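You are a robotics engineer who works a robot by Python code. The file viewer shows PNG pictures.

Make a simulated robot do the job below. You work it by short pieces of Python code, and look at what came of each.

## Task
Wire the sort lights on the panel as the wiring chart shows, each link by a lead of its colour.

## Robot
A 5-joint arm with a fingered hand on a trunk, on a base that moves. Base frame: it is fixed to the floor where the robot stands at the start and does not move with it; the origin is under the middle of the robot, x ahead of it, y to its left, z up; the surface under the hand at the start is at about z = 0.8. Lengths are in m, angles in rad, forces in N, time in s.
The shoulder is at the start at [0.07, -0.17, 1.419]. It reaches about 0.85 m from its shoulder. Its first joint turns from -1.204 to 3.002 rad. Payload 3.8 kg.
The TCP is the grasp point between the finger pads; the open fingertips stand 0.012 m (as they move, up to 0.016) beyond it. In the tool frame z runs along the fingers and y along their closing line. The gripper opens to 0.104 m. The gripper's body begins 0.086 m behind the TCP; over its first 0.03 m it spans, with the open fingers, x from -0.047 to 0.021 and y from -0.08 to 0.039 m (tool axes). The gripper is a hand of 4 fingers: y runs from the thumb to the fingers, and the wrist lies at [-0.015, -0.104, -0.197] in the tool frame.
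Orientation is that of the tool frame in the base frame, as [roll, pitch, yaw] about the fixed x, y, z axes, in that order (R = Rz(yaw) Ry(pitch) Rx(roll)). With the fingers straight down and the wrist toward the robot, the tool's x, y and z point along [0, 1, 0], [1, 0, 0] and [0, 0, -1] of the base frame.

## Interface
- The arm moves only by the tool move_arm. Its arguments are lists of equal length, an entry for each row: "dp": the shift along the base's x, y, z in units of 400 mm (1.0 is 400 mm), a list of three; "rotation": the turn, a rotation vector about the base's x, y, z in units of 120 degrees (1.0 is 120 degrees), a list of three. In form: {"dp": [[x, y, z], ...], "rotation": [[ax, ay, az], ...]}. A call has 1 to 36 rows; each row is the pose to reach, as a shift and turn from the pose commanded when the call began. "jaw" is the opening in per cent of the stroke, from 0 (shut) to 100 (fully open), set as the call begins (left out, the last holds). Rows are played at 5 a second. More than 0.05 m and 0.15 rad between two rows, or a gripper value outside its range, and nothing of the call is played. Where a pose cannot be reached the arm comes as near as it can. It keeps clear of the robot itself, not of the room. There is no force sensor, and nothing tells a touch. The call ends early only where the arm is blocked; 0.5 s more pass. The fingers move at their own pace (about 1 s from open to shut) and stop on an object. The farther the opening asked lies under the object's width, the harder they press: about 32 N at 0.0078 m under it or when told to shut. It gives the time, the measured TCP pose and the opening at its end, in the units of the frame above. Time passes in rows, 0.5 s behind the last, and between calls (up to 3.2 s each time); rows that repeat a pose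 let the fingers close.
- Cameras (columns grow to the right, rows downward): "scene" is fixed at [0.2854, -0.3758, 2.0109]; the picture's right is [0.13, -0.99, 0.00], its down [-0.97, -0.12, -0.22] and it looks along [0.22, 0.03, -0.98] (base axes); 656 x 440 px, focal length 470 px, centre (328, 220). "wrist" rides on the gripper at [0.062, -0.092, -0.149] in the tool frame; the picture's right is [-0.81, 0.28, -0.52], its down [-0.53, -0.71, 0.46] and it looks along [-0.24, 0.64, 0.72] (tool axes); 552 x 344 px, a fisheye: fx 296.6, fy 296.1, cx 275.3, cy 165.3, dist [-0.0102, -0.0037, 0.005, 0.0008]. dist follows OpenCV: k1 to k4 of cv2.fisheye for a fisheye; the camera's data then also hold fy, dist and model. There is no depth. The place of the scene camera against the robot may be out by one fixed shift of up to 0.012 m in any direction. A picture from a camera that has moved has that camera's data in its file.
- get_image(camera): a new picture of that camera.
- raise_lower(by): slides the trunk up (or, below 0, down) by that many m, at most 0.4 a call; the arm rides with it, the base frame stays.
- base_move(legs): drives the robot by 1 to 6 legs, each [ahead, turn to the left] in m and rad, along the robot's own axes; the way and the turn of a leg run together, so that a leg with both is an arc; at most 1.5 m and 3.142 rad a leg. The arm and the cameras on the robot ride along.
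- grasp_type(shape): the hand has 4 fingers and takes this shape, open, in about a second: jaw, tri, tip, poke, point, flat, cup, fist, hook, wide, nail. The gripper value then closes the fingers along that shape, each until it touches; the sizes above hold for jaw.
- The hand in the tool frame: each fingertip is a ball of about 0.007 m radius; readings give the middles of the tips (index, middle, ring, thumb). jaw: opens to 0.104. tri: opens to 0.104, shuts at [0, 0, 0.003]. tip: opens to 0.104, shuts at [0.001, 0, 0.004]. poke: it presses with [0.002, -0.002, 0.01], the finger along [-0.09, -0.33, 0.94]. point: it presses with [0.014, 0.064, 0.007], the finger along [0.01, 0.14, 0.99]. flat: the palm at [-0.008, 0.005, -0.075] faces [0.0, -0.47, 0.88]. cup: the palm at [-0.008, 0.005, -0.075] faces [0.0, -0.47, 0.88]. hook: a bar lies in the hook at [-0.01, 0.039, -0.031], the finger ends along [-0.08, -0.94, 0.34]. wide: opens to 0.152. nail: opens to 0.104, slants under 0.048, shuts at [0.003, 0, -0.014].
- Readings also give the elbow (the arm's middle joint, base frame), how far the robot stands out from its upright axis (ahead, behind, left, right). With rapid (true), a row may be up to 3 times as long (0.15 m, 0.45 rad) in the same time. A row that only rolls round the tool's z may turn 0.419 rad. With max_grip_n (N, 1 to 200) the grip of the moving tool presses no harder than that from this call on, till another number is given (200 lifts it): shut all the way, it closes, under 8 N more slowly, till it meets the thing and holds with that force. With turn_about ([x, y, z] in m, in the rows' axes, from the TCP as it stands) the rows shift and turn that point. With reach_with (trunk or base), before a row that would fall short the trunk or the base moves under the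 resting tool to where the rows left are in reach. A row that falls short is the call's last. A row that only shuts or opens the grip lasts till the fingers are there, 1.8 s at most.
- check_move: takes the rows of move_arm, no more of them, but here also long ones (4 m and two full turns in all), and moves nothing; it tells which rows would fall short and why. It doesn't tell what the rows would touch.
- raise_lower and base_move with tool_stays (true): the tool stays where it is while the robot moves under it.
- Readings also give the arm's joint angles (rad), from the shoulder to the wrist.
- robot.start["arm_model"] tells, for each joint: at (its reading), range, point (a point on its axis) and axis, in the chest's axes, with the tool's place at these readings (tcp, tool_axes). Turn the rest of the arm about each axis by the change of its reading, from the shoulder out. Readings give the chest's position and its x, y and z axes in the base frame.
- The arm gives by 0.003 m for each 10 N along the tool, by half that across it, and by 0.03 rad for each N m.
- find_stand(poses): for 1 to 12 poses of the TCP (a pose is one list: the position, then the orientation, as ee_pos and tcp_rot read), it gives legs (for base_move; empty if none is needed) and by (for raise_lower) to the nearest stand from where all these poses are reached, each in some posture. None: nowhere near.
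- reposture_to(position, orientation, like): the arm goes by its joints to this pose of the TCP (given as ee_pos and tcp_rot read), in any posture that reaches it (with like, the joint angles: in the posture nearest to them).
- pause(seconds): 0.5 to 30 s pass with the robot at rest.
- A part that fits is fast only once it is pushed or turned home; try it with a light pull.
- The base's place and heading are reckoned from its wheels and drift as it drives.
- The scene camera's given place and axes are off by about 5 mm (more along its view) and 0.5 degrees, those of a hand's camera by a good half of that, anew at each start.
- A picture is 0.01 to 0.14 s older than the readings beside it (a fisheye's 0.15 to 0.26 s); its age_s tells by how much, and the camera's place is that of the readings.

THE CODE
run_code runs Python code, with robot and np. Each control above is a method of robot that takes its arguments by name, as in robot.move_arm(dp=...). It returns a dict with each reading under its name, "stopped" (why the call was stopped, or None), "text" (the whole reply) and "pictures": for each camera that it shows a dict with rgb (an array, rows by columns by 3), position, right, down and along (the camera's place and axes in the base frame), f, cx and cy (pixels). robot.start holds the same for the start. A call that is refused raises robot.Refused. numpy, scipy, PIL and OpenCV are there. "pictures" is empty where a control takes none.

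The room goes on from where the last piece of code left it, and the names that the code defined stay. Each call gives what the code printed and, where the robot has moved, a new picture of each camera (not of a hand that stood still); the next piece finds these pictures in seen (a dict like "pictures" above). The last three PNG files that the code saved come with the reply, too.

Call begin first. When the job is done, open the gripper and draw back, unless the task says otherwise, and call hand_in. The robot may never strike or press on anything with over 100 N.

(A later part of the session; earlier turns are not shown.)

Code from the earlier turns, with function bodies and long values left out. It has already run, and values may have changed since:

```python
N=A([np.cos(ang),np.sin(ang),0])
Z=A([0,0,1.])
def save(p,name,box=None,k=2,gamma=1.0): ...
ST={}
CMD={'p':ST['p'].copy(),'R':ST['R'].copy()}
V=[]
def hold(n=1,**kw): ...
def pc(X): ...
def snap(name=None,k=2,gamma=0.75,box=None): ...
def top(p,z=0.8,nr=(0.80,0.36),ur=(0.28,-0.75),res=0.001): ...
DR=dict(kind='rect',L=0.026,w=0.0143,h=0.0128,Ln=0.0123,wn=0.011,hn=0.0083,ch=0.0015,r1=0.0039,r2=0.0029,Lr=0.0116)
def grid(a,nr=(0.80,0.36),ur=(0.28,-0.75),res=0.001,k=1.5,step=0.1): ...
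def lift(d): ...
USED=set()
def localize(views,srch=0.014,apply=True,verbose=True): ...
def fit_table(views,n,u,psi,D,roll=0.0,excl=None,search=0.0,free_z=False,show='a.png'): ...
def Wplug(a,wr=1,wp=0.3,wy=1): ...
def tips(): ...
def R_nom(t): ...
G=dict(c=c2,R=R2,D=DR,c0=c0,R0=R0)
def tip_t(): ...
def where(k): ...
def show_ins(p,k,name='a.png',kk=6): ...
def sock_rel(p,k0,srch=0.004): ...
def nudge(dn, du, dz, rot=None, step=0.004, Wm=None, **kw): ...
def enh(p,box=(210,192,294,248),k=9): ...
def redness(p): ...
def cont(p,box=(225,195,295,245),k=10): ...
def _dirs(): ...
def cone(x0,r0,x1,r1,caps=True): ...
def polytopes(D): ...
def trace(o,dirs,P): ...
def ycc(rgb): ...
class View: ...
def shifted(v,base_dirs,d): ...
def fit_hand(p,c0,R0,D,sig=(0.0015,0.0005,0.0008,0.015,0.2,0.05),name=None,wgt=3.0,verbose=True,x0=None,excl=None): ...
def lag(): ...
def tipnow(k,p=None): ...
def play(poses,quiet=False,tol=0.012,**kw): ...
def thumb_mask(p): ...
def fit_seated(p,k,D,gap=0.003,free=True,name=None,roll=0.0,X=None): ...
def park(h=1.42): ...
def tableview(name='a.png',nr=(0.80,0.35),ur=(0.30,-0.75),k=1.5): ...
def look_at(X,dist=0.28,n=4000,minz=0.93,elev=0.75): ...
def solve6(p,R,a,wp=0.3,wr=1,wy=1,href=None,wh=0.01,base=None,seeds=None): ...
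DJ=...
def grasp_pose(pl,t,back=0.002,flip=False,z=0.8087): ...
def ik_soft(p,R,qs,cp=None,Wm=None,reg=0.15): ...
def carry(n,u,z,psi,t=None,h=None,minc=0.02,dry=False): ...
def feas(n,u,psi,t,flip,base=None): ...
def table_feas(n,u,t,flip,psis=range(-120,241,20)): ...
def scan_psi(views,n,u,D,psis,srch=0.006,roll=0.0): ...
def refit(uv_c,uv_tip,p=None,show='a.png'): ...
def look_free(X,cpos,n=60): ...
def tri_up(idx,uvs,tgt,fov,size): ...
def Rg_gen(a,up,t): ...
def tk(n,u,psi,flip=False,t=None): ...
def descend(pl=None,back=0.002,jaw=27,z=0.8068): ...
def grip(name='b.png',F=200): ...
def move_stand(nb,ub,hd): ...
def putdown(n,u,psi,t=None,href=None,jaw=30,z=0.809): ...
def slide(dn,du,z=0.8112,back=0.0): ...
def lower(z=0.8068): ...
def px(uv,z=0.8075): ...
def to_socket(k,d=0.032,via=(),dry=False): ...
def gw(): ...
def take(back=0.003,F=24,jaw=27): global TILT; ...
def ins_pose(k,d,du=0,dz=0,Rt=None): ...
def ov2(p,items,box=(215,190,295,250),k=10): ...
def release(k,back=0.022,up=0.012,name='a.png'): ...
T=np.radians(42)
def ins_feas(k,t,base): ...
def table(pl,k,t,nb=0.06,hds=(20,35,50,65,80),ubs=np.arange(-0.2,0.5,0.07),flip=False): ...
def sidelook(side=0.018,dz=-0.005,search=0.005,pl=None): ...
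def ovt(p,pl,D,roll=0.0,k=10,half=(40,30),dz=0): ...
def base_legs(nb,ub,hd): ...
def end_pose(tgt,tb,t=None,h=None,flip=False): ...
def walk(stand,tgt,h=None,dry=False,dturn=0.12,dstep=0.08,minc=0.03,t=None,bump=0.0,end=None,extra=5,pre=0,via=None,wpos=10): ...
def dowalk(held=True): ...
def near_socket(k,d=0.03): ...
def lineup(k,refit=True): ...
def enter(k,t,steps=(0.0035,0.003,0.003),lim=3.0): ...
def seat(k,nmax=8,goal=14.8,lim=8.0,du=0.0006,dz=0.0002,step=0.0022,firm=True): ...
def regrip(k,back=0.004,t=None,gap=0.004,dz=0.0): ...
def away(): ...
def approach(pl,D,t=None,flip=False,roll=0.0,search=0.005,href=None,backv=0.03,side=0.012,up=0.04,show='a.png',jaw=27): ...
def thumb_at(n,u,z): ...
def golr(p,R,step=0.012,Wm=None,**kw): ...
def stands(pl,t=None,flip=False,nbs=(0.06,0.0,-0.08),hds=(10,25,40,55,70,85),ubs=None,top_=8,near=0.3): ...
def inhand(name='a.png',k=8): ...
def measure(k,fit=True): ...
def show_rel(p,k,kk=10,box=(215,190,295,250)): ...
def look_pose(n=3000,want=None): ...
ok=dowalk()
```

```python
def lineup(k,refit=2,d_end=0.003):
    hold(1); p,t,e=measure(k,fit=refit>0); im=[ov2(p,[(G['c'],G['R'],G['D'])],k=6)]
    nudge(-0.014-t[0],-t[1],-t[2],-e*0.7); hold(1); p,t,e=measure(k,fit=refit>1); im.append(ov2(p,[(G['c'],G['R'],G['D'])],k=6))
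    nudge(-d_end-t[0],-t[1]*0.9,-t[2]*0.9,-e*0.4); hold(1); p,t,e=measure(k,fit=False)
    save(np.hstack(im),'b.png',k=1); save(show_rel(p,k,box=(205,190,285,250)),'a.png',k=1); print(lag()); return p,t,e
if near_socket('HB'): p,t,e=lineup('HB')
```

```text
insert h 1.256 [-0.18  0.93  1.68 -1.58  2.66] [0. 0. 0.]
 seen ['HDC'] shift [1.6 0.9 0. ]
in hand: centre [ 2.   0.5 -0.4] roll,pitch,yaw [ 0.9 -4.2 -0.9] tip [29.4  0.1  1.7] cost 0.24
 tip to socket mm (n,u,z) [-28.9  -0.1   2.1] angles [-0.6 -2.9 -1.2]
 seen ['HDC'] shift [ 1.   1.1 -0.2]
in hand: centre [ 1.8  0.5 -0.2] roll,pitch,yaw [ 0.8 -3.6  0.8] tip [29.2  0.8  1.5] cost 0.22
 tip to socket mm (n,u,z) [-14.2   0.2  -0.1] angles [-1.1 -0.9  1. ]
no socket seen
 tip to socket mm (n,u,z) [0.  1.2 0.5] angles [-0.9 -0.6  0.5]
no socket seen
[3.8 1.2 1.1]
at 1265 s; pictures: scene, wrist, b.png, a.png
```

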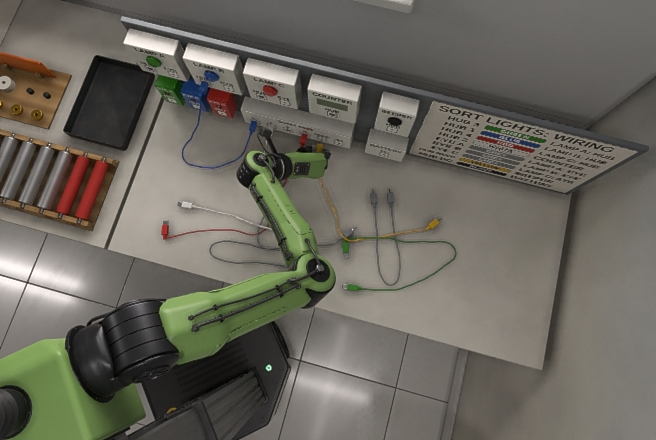

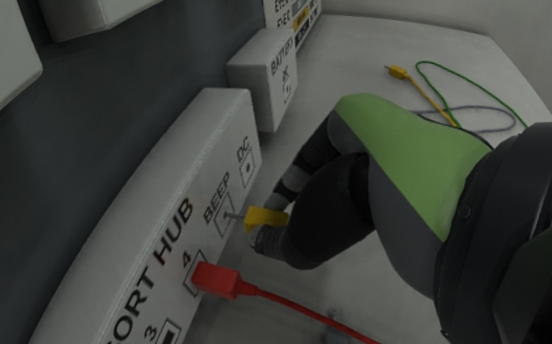

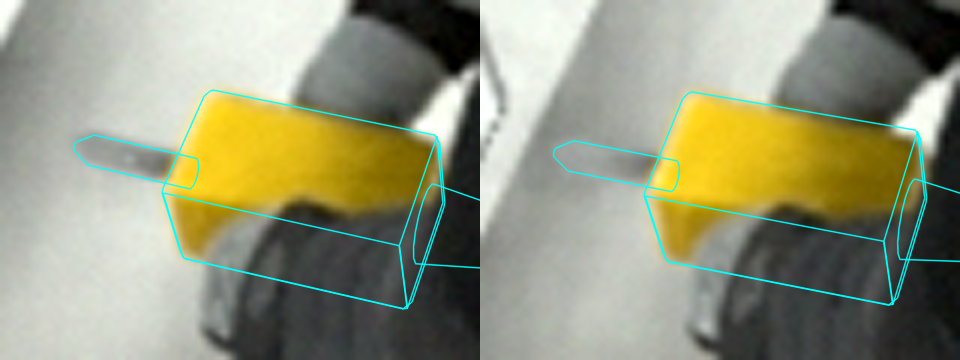

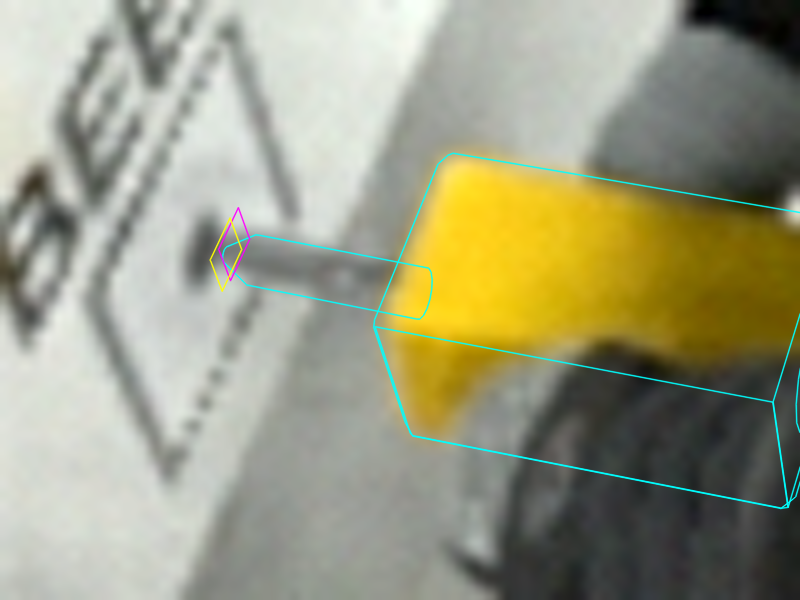

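```python
def creep(k,steps,box=(212,195,272,240),kk=8,lim=4.0):
    ims=[]
    for s_ in steps:
        s_=(s_,0,0) if np.isscalar(s_) else s_
        nudge(*s_); hold(1); p=snap(); print(lag(),where(k),gw()); ims.append(enh(p,box=box,k=kk))
        if lag()[0]<-lim: break
    while len(ims)%3: ims.append(ims[-1]*0)
    save(np.vstack([np.hstack(ims[i:i+3]) for i in range(0,len(ims),3)]),'a.png',k=1); return p
p=creep('HB',[0.0015,0.0015,0.0015])
```

```text
[2.2 0.8 1. ] (array([-0.2,  1. ,  0.4]), array([-0.9, -0.6,  0.6])) 0.0103
[ 3.5  2.3 -0.6] (array([ 2.7,  2.4, -1.3]), array([-0.8, -0.5,  0.6])) 0.0103
[1.8 0.6 0.1] (array([ 2.5,  0.7, -0.6]), array([-0.8, -0.4,  0.6])) 0.0103
at 1268 s; pictures: scene, wrist, a.png
```

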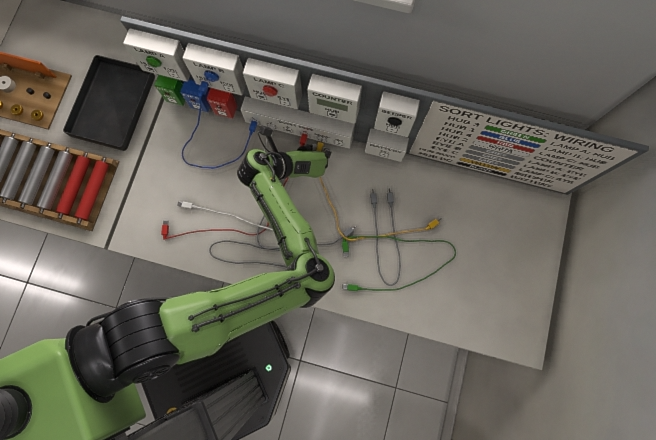

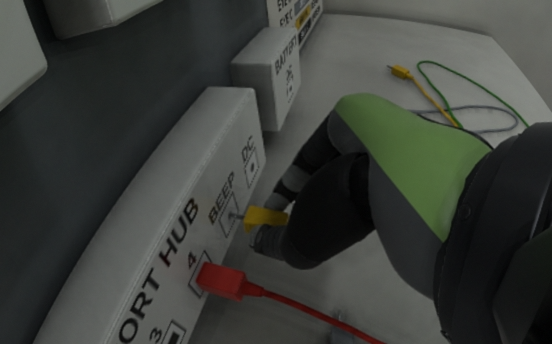

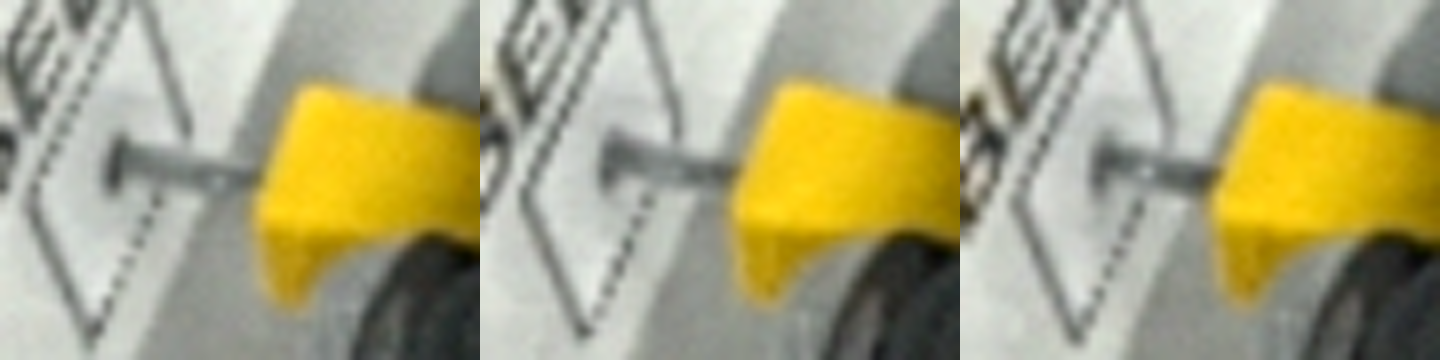

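```python
p=seat('HB',nmax=7,lim=5,goal=17.5,du=0.0003,dz=0.0,step=0.0022,firm=False)
```

```text
[1.9 1.1 0.6] (array([ 4.8,  1.6, -0.2]), array([-0.7, -0.3,  0.6])) 0.0103
[ 1.7  2.6 -0.3] (array([ 6.8,  3.2, -1. ]), array([-0.6, -0.3,  0.5])) 0.0082
[ 1.4  1.7 -0. ] (array([ 8.7,  2.7, -0.9]), array([-0.5, -0.2,  0.6])) 0.0083
[-0.3  1.3  0.1] (array([ 9.2,  2.6, -0.7]), array([-0.5, -0.2,  0.6])) 0.0083
[-1.3  1.8  2.6] (array([10.4,  3.3,  1.8]), array([-0.5, -0. ,  0.5])) 0.0083
[-0.6  1.1  1.2] (array([13.3,  2.8,  0.5]), array([-0.5, -0. ,  0.4])) 0.0079
[-3.1 -0.4  1.4] (array([13. ,  1.6,  0.6]), array([-0.5,  0.1,  0.5])) 0.0079
at 1272 s; pictures: scene, wrist, a.png
```

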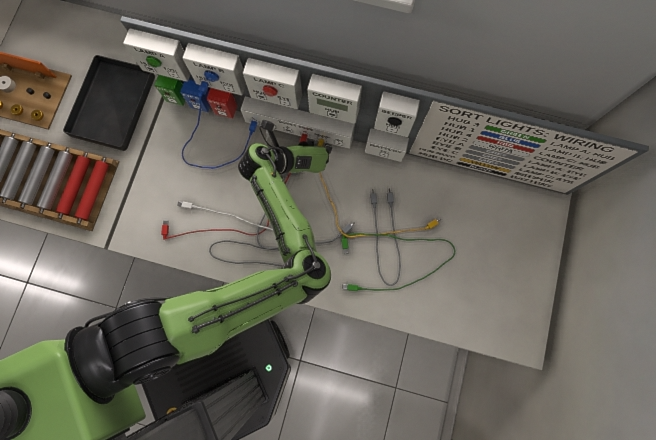

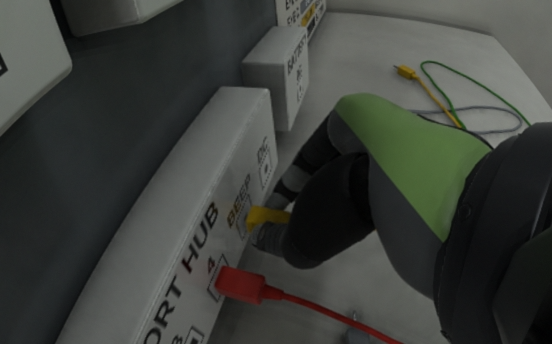

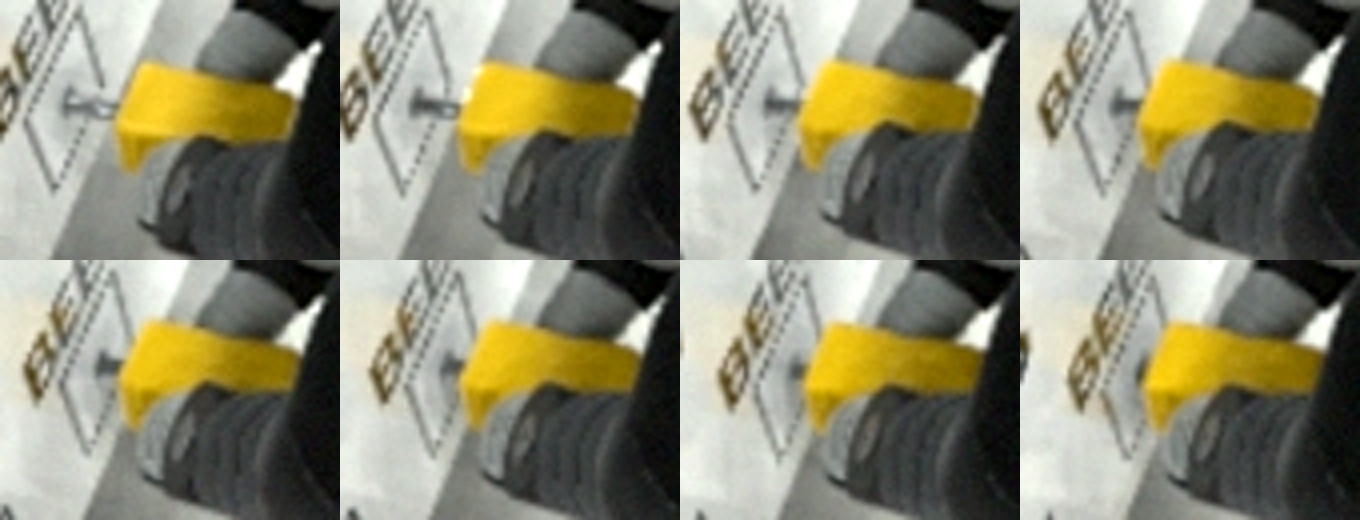

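```python
p=seat('HB',nmax=4,lim=6.5,goal=19,du=0.0006,dz=0.0,step=0.002,firm=True)
```

```text
[-2.6  0.2  1.4] (array([15.5,  2.9,  0.5]), array([-0.3,  0.2,  0.7])) 0.0081
[-5.2 -0.2  0.5] (array([14.8,  3.2, -0.4]), array([-0.2,  0.5,  0.7])) 0.0086
[-5.7  0.1  0.5] (array([16.4,  3.9, -0.4]), array([-0.3,  0.5,  0.6])) 0.0088
[-6.1  0.8  0.7] (array([17.9,  5.1, -0.3]), array([-0. ,  0.7,  0.5])) 0.007
at 1275 s; pictures: scene, wrist, a.png
```

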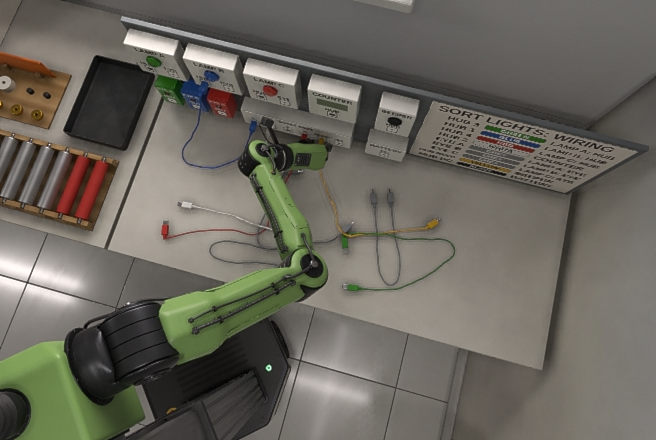

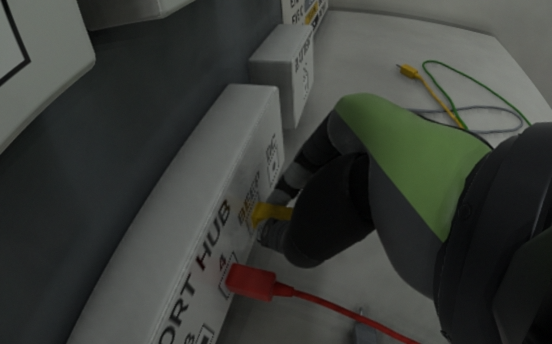

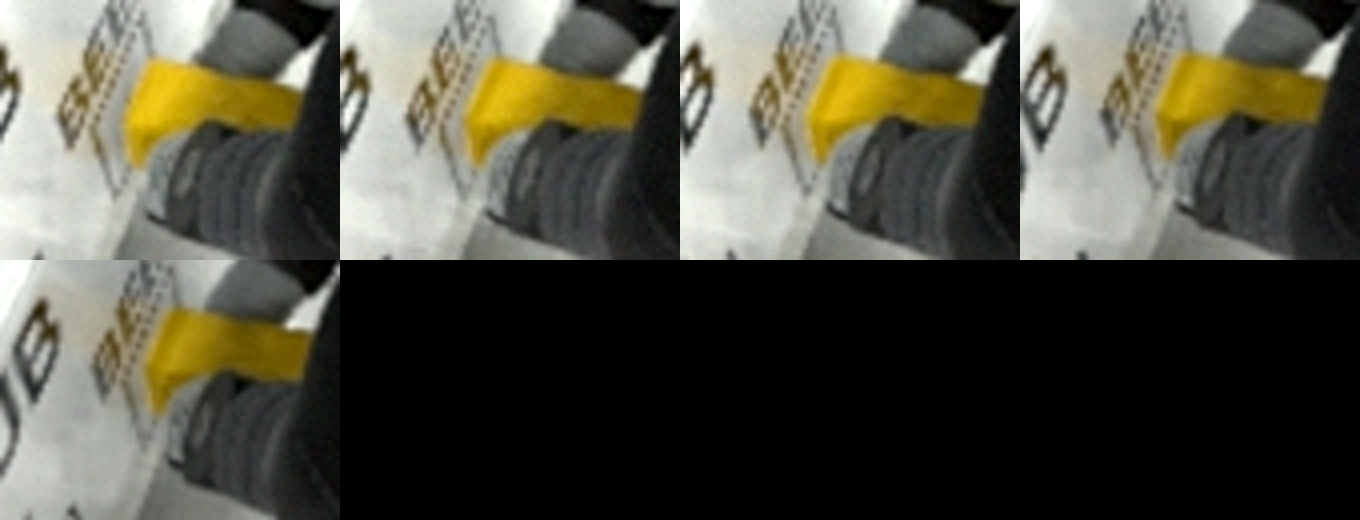

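```python
def release(k,back=0.024,up=0.012,name='a.png'):
    l=lag()*1e-3; w=where(k)[0]*1e-3; nudge(min(0,l[0])*0.95,l[1]*0.8-np.clip(w[1],0,0.004)*0.6,l[2]*0.5); print('unloaded',lag())
    hold(3,jaw=27); golr(CMD['p']-back*N+up*Z,CMD['R'],Wm=Wplug(N,1,1,1)); hold(1); p=snap(); USED.add(k)
    x,X=fit_seated(p,k,G['D'],gap=0.001,name=name); save(enh(p,box=(170,150,310,270),k=6),'b.png',k=1); return p,x
p,x=release('HB')
```

```text
unloaded [0.1 2.3 0.7]
 seen ['HDC'] shift [ 0.6  1.2 -0.3]
HB gap mm -0.0 off [-0.1  0. ] pitch,yaw [0.3 0.1] cost 0.1
at 1279 s; pictures: scene, wrist, a.png, b.png
```

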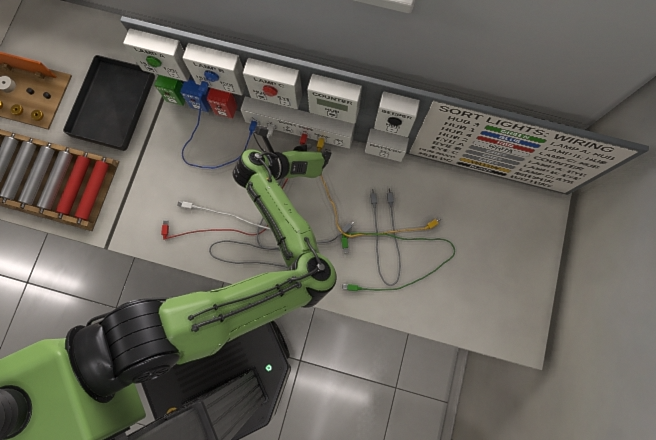

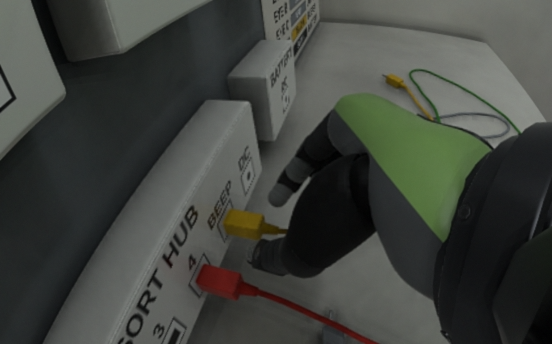

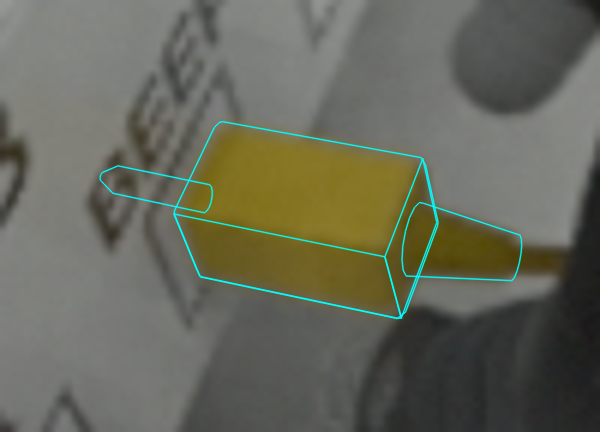

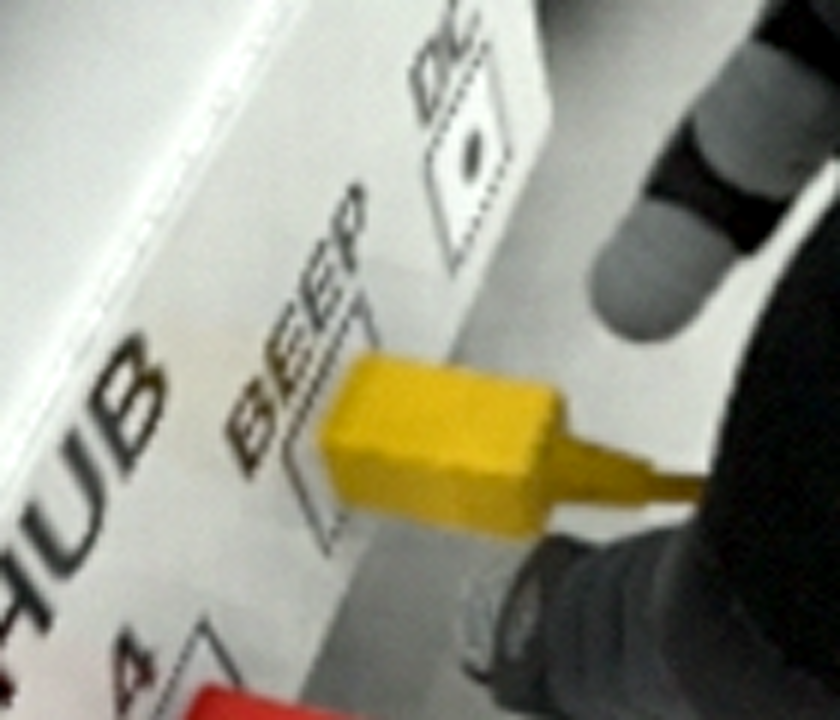

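```python
away(); sc=tableview('a.png')
nr,ur=(0.72,0.40),(-0.2,-0.65); save(grid(top(sc,z=0.805,nr=nr,ur=ur),nr=nr,ur=ur,k=3),'b.png',k=1)
```

```text
at 1291 s; pictures: scene, wrist, a.png, b.png
```

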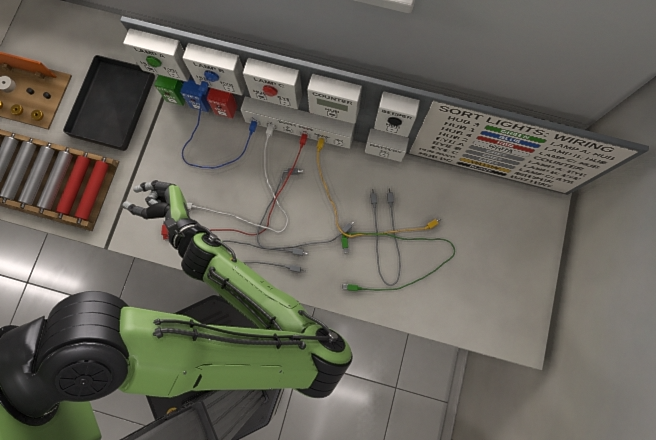

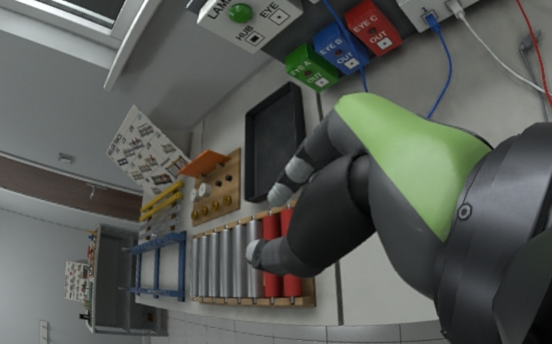

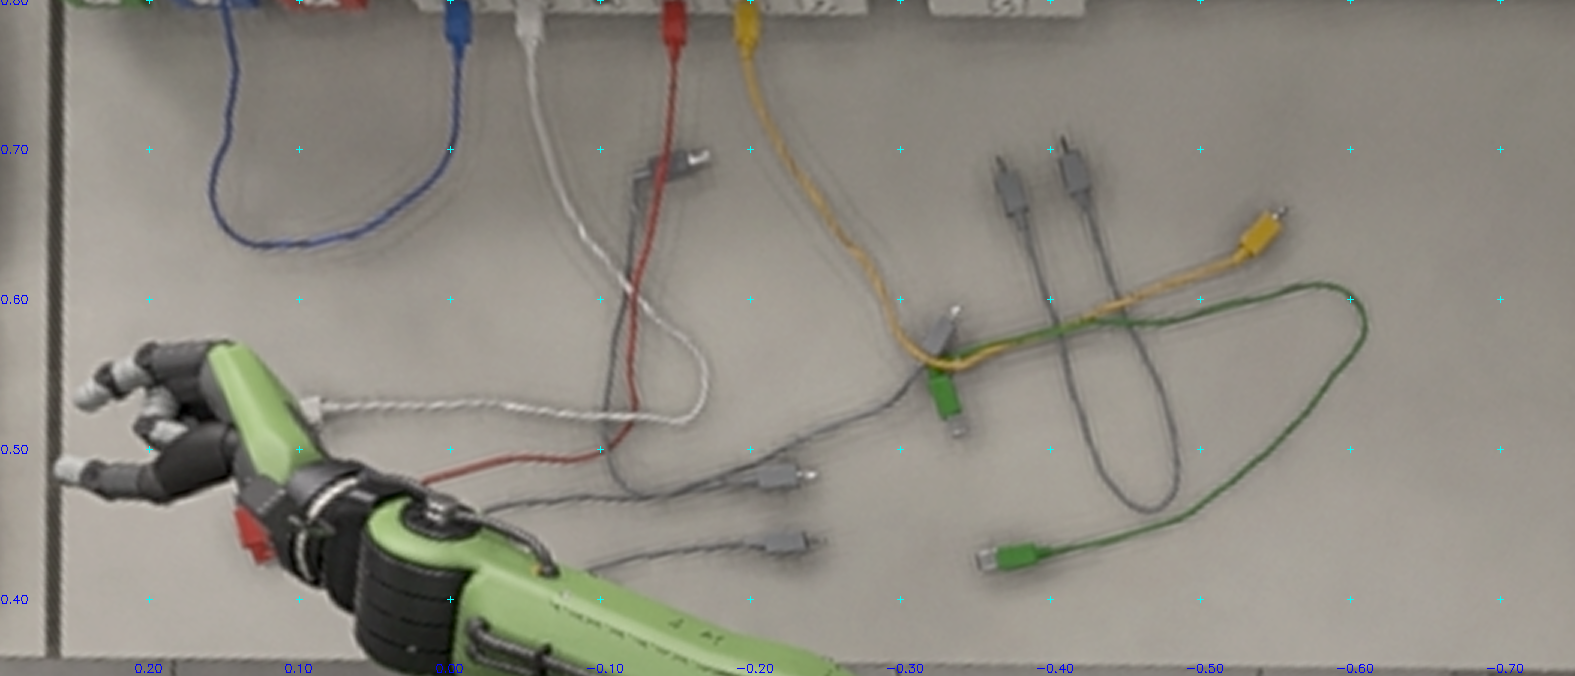

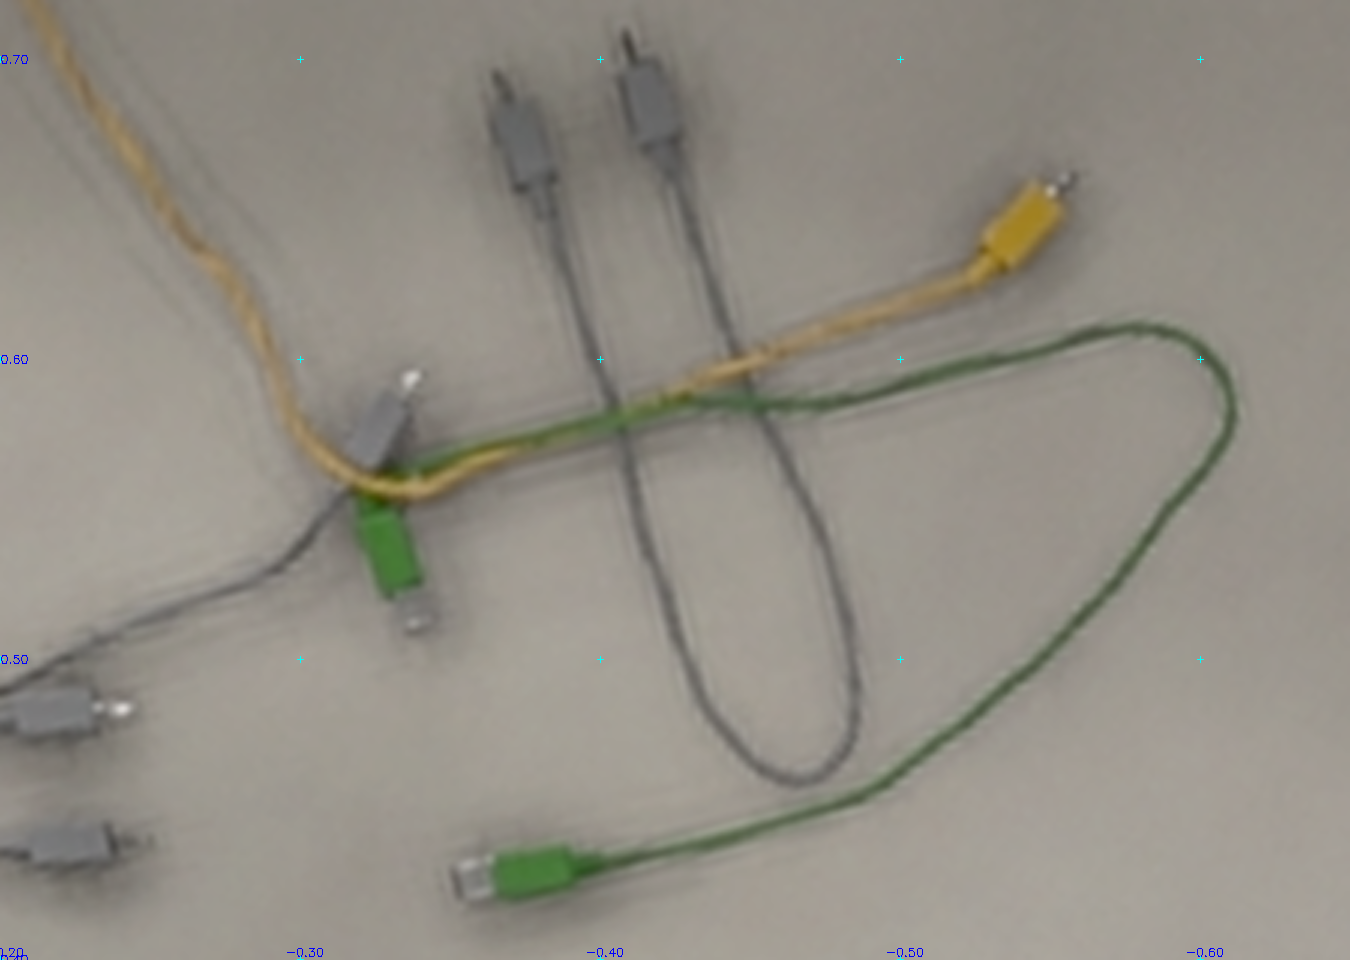

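```python
L=stands((0.526,0.100,93),nbs=(0.06,0.0,-0.08),hds=(20,30,40,50,60,70,80),top_=12,near=0.3)
table(None,'CNT',T,hds=(25,35,45),ubs=(-0.05,0.02,0.1,0.18))
```

```text
146 stands
cost -0.54 nb -0.080 ub -0.300 hd 40.0 | h 1.178 q [0.53, -0.07, 1.3, -0.9, 0.91] s [1.0, -1.0, -0.1] r [0.5, 0.4, 0.8]
cost 0.47 nb 0.000 ub 0.100 hd 50.0 | h 1.389 q [-0.54, 0.66, 1.39, 0.06, 1.69] s [1.3, 0.8, -1.2] r [-0.0, 0.8, 0.7]
cost 0.47 nb 0.000 ub 0.150 hd 50.0 | h 1.412 q [-0.54, 0.66, 1.19, 0.25, 1.7] s [1.4, 0.5, -1.5] r [0.0, 0.7, 0.7]
cost 0.49 nb -0.080 ub 0.050 hd 60.0 | h 1.406 q [-0.39, 0.7, 1.06, 0.17, 1.81] s [1.7, 0.6, -1.1] r [-0.1, 0.8, 0.6]
cost 0.49 nb 0.000 ub 0.050 hd 50.0 | h 1.344 q [-0.55, 0.69, 1.63, -0.17, 1.73] s [1.3, 1.1, -0.9] r [-0.2, 0.8, 0.6]
cost 0.49 nb 0.000 ub 0.200 hd 50.0 | h 1.422 q [-0.54, 0.68, 1.02, 0.43, 1.71] s [1.6, 0.2, -1.9] r [0.1, 0.7, 0.7]
cost 0.50 nb -0.080 ub 0.100 hd 60.0 | h 1.421 q [-0.39, 0.69, 0.87, 0.36, 1.81] s [1.9, 0.3, -1.6] r [0.0, 0.7, 0.7]
cost 0.51 nb 0.000 ub -0.300 hd 80.0 | h 1.203 q [-0.27, 0.87, 1.9, -0.99, 2.13] s [-1.0, -0.4, -1.1] r [0.5, -0.8, -0.3]
cost 0.52 nb -0.080 ub -0.000 hd 60.0 | h 1.368 q [-0.41, 0.74, 1.3, -0.05, 1.85] s [1.5, 0.8, -0.7] r [-0.2, 0.8, 0.6]
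cost 0.53 nb 0.060 ub 0.150 hd 40.0 | h 1.335 q [-0.71, 0.75, 1.71, -0.05, 1.68] s [1.4, 1.6, -1.9] r [-0.0, 0.8, 0.7]
cost 0.53 nb 0.060 ub 0.200 hd 40.0 | h 1.367 q [-0.71, 0.74, 1.51, 0.16, 1.67] s [1.5, 1.0, -2.2] r [0.1, 0.7, 0.7]
cost 0.54 nb 0.000 ub 0.250 hd 50.0 | h 1.421 q [-0.55, 0.7, 0.86, 0.6, 1.74] s [1.8, -0.3, -2.4] r [0.3, 0.6, 0.7]
25 -0.05 - | h 1.20 q [0.53, 0.68, 1.93, -1.96, 1.97] e [10, 1, 8]
25 0.02 - | h 1.18 q [0.5, 0.83, 1.9, -1.96, 1.99] e [3, 0, 3]
25 0.1 - | h 1.33 q [0.11, 0.9, 1.67, -1.51, 2.29] e [0, 0, 0]
25 0.18 - | h 1.42 q [0.0, 0.91, 1.36, -1.13, 2.38] e [0, 0, 0]
35 -0.05 - | h 1.25 q [0.23, 0.91, 1.93, -1.96, 2.3] e [1, 0, 1]
35 0.02 - | h 1.37 q [-0.07, 0.94, 1.72, -1.58, 2.54] e [0, 0, 0]
35 0.1 - | h 1.45 q [-0.21, 0.96, 1.45, -1.24, 2.65] e [0, 0, 0]
35 0.18 - | h 1.48 q [-0.24, 0.98, 1.18, -0.95, 2.69] e [0, 0, 0]
45 -0.05 - | h 1.42 q [-0.2, 0.94, 1.68, -1.61, 2.75] e [0, 0, 0]
45 0.02 - | h 1.47 q [-0.33, 0.95, 1.48, -1.33, 2.85] e [0, 0, 0]
45 0.1 - | h 1.48 q [-0.46, 1.02, 1.34, -1.16, 2.95] e [-4, -1, 0]
45 0.18 - | h 1.48 q [-0.52, 1.06, 1.15, -1.01, 2.95] e [-9, 0, -1]
at 1291 s; pictures: none, as the robot has not moved
```

```python
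table((0.526,0.100,93),'CNT',T,hds=(36,41,46,52),ubs=(0.012,))
```

```text
36 0.01 h 1.36 q [-0.36, 0.2, 1.72, -0.39, 1.08] e [-5, 4, -8] | h 1.38 q [-0.09, 0.94, 1.72, -1.59, 2.56] e [0, 0, 0]
41 0.01 h 1.11 q [-0.63, 1.3, 2.46, -0.79, 2.25] e [0, -3, 2] | h 1.43 q [-0.23, 0.95, 1.6, -1.45, 2.73] e [0, 0, 0]
46 0.01 h 1.25 q [-0.61, 0.71, 2.12, -0.58, 1.71] e [0, 0, 0] | h 1.48 q [-0.33, 0.94, 1.47, -1.34, 2.87] e [0, 0, 0]
52 0.01 h 1.47 q [-0.34, 0.34, 1.14, 0.11, 1.38] e [0, 0, 0] | h 1.48 q [-0.44, 0.98, 1.43, -1.4, 2.95] e [-7, 0, -1]
at 1291 s; pictures: none, as the robot has not moved
```

```python
c=pc(ST['cp'])[0]; ok=move_stand(c[0],c[1],48)
if ok: pl=approach((0.526,0.100,92),DR,search=0.004,backv=0.035,side=0.010); print(pl)
```

```text
loc ['LAh', 'LBe', 'LCh', 'LCe', 'CNT', 'EA', 'EB', 'EC', 'H3'] shift mm [ 1.3  0.  -1.2] yaw deg -0.17 rms 0.1 sig [0.5 0.6 0.5 1.6]
loc ['LAh', 'LAe', 'LBe', 'LCh', 'LCe', 'CNT', 'EA', 'EB', 'EC', 'H3'] shift mm [ 0.1 -0.1 -1.3] yaw deg 0.01 rms 0.1 sig [0.5 0.6 0.5 1.6]
stand [0.064 0.012 1.421] 48.1
h 1.377 [-0.5   0.42  1.64 -0.23  1.45] err deg [ 0. -0.  0.]
plug [0.5228 0.105  0.8074] 95.2 cost 0.13
(np.float64(0.5227977014211538), np.float64(0.10495139442401642), np.float64(95.16379098888079))
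at 1305 s; pictures: scene, wrist, a.png
```

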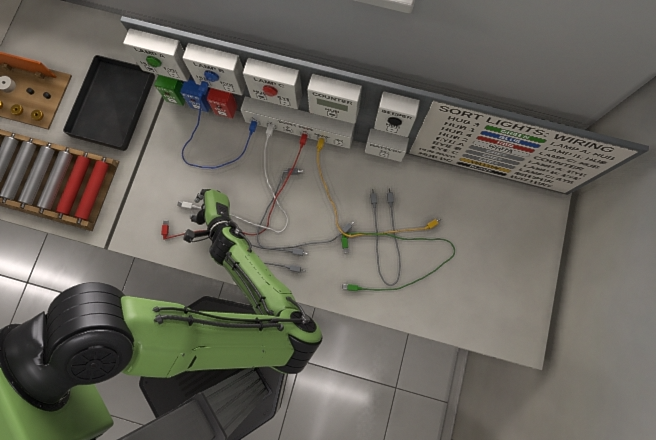

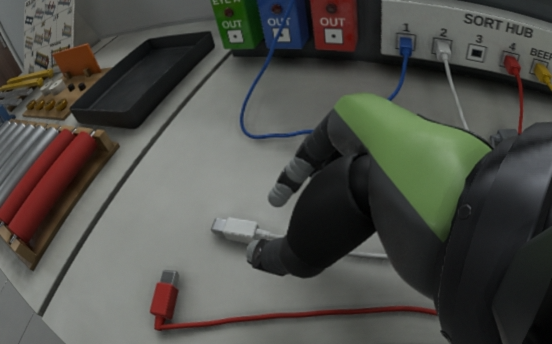

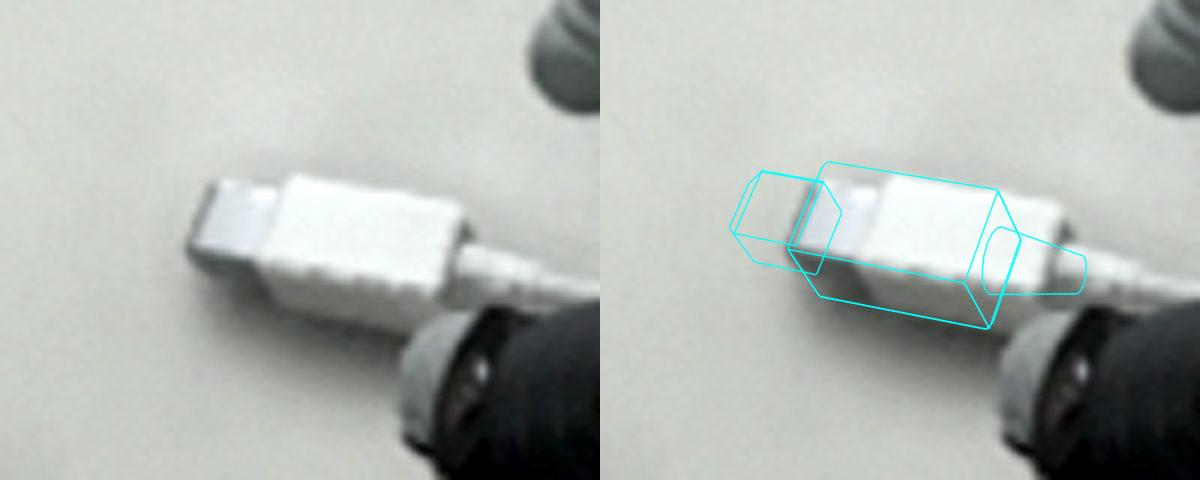

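```python
p=V[-1]; pl=fit_table([p],0.5232,0.0955,95,DR,show=None); G['pl']=pl; save(ovt(p,pl,DR,k=6,half=(50,40)),'a.png',k=1)
```

```text
plug [0.5238 0.095  0.8074] 96.8 cost 0.16
at 1305 s; pictures: a.png
```

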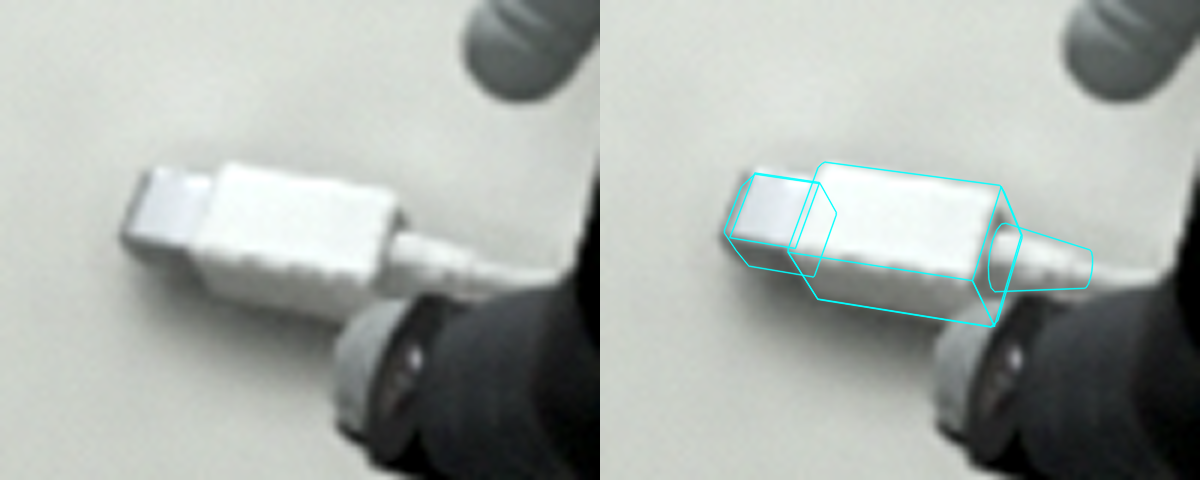

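```python
G['pl']=(0.5236,0.0950,95.5)
ok=take(back=0.004,F=24,jaw=26); print(ok)
if ok:
    p=inhand(); lift(0.05)
    walk((c[0],c[1],37),(0.66,-0.227,1.03,0),dry=True,bump=0.07,via=(-0.12,-0.06),extra=5,pre=4)
```

```text
re-solve [-1.   0.5 -2.3] -> 1.308 [-0. -0. -0.]
plug [0.525  0.0964 0.8074] 96.3 cost 0.18
down: off mm [-0.4 -0.2  3.1] deg [-0.5  0.  -0.5] tips z [0.8091 0.8109]
grip 0.0046 0.0076 [0.0006, 0.0108, 0.0044] [0.0019, -0.0139, 0.0028]
plug [0.5249 0.0966 0.8074] 95.5 cost 0.31
 table: centre [ 3.4  0.7 -1.7] [ 0.7  0.1 -0.2]
 lifted 0.0102
True
in hand: centre [ 3.1  0.8 -1.8] roll,pitch,yaw [ 0.5 -0.4  2.3] tip [28.5  1.9 -1.6] cost 0.34
end h 1.423 [-0.48  1.02  2.   -1.66  2.91] [-0. -0. -0.]
[0, 0] h 1.44 [-0.72, 0.68, 2.01, -0.59, 1.82] [0.5, 0.05, 0.94] psi 89 up -5 c 0.081
[0, 0] h 1.47 [-0.81, 0.75, 2.13, -0.83, 2.04] [0.48, 0.0, 0.97] psi 79 up -11 c 0.107
[0, 0] h 1.48 [-0.88, 0.81, 2.24, -1.09, 2.24] [0.47, -0.04, 0.99] psi 68 up -18 c 0.138
[0, 0] h 1.48 [-0.92, 0.87, 2.34, -1.34, 2.42] [0.47, -0.07, 1.01] psi 57 up -24 c 0.168
[0.0, -0.1] h 1.48 [-0.89, 0.88, 2.38, -1.45, 2.57] [0.47, -0.11, 1.03] psi 42 up -21 c 0.191
[0.0, -0.1] h 1.48 [-0.84, 0.89, 2.38, -1.51, 2.68] [0.48, -0.14, 1.05] psi 30 up -16 c 0.207
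[0, 0] h 1.48 [-0.79, 0.91, 2.34, -1.6, 2.77] [0.5, -0.17, 1.05] psi 21 up -15 c 0.218
[0, 0] h 1.48 [-0.73, 0.93, 2.27, -1.65, 2.83] [0.53, -0.19, 1.05] psi 14 up -12 c 0.222
[0, 0] h 1.47 [-0.65, 0.96, 2.19, -1.68, 2.87] [0.57, -0.2, 1.05] psi 9 up -8 c 0.197
[0, 0] h 1.45 [-0.57, 0.99, 2.1, -1.68, 2.89] [0.61, -0.22, 1.04] psi 5 up -4 c 0.158
[0, 0] h 1.42 [-0.48, 1.02, 2.0, -1.66, 2.91] [0.66, -0.23, 1.03] psi 2 up 0 c 0.116
walk [[0.0, -0.19]] ok
at 1320 s; pictures: scene, wrist, b.png, a.png
```

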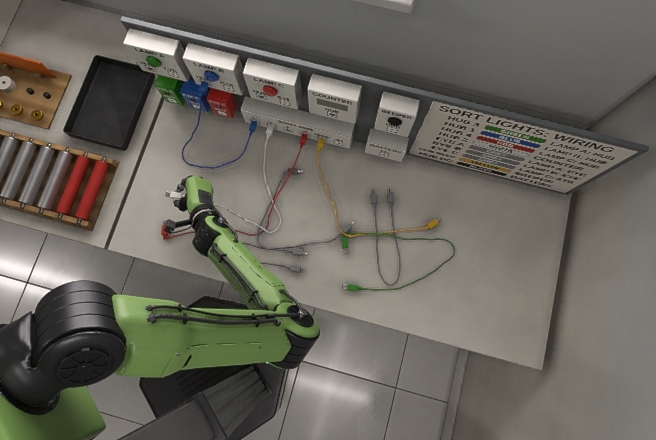

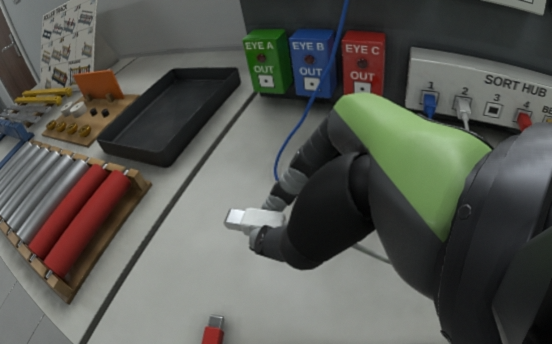

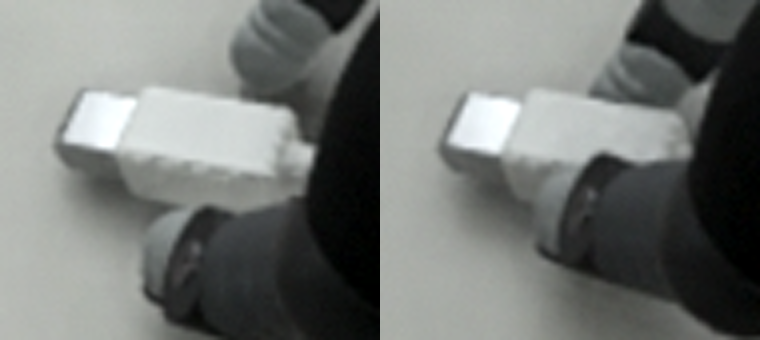

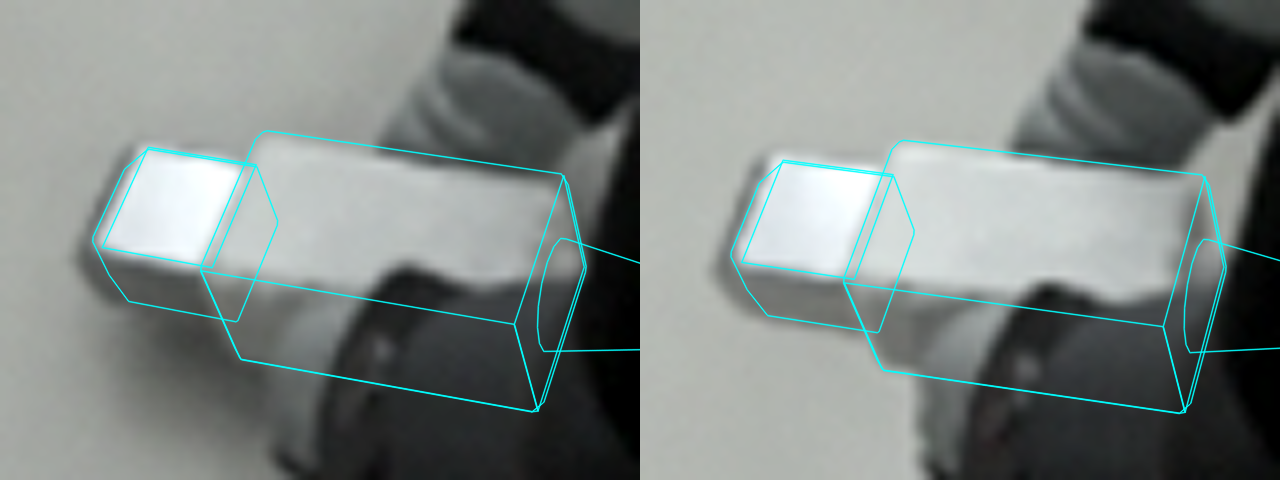

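```python
ok=dowalk()
if ok: p=inhand(); localize([p],0.012); sc=tableview('b.png')
```

```text
walked [0.062 0.012 1.425] 36.9 tool [ 0.653 -0.23   1.035] gw 0.0101
in hand: centre [ 5.2  1.4 -2.6] roll,pitch,yaw [ 0.8 -7.6 -0.9] tip [30.4  1.   0.7] cost 0.4
loc ['LCe', 'CNT', 'BEEP', 'HDC'] shift mm [-0.4 -0.   0.8] yaw deg 0.39 rms 0.15 sig [0.5 0.5 0.5 2.1]
at 1340 s; pictures: scene, wrist, a.png, b.png
```

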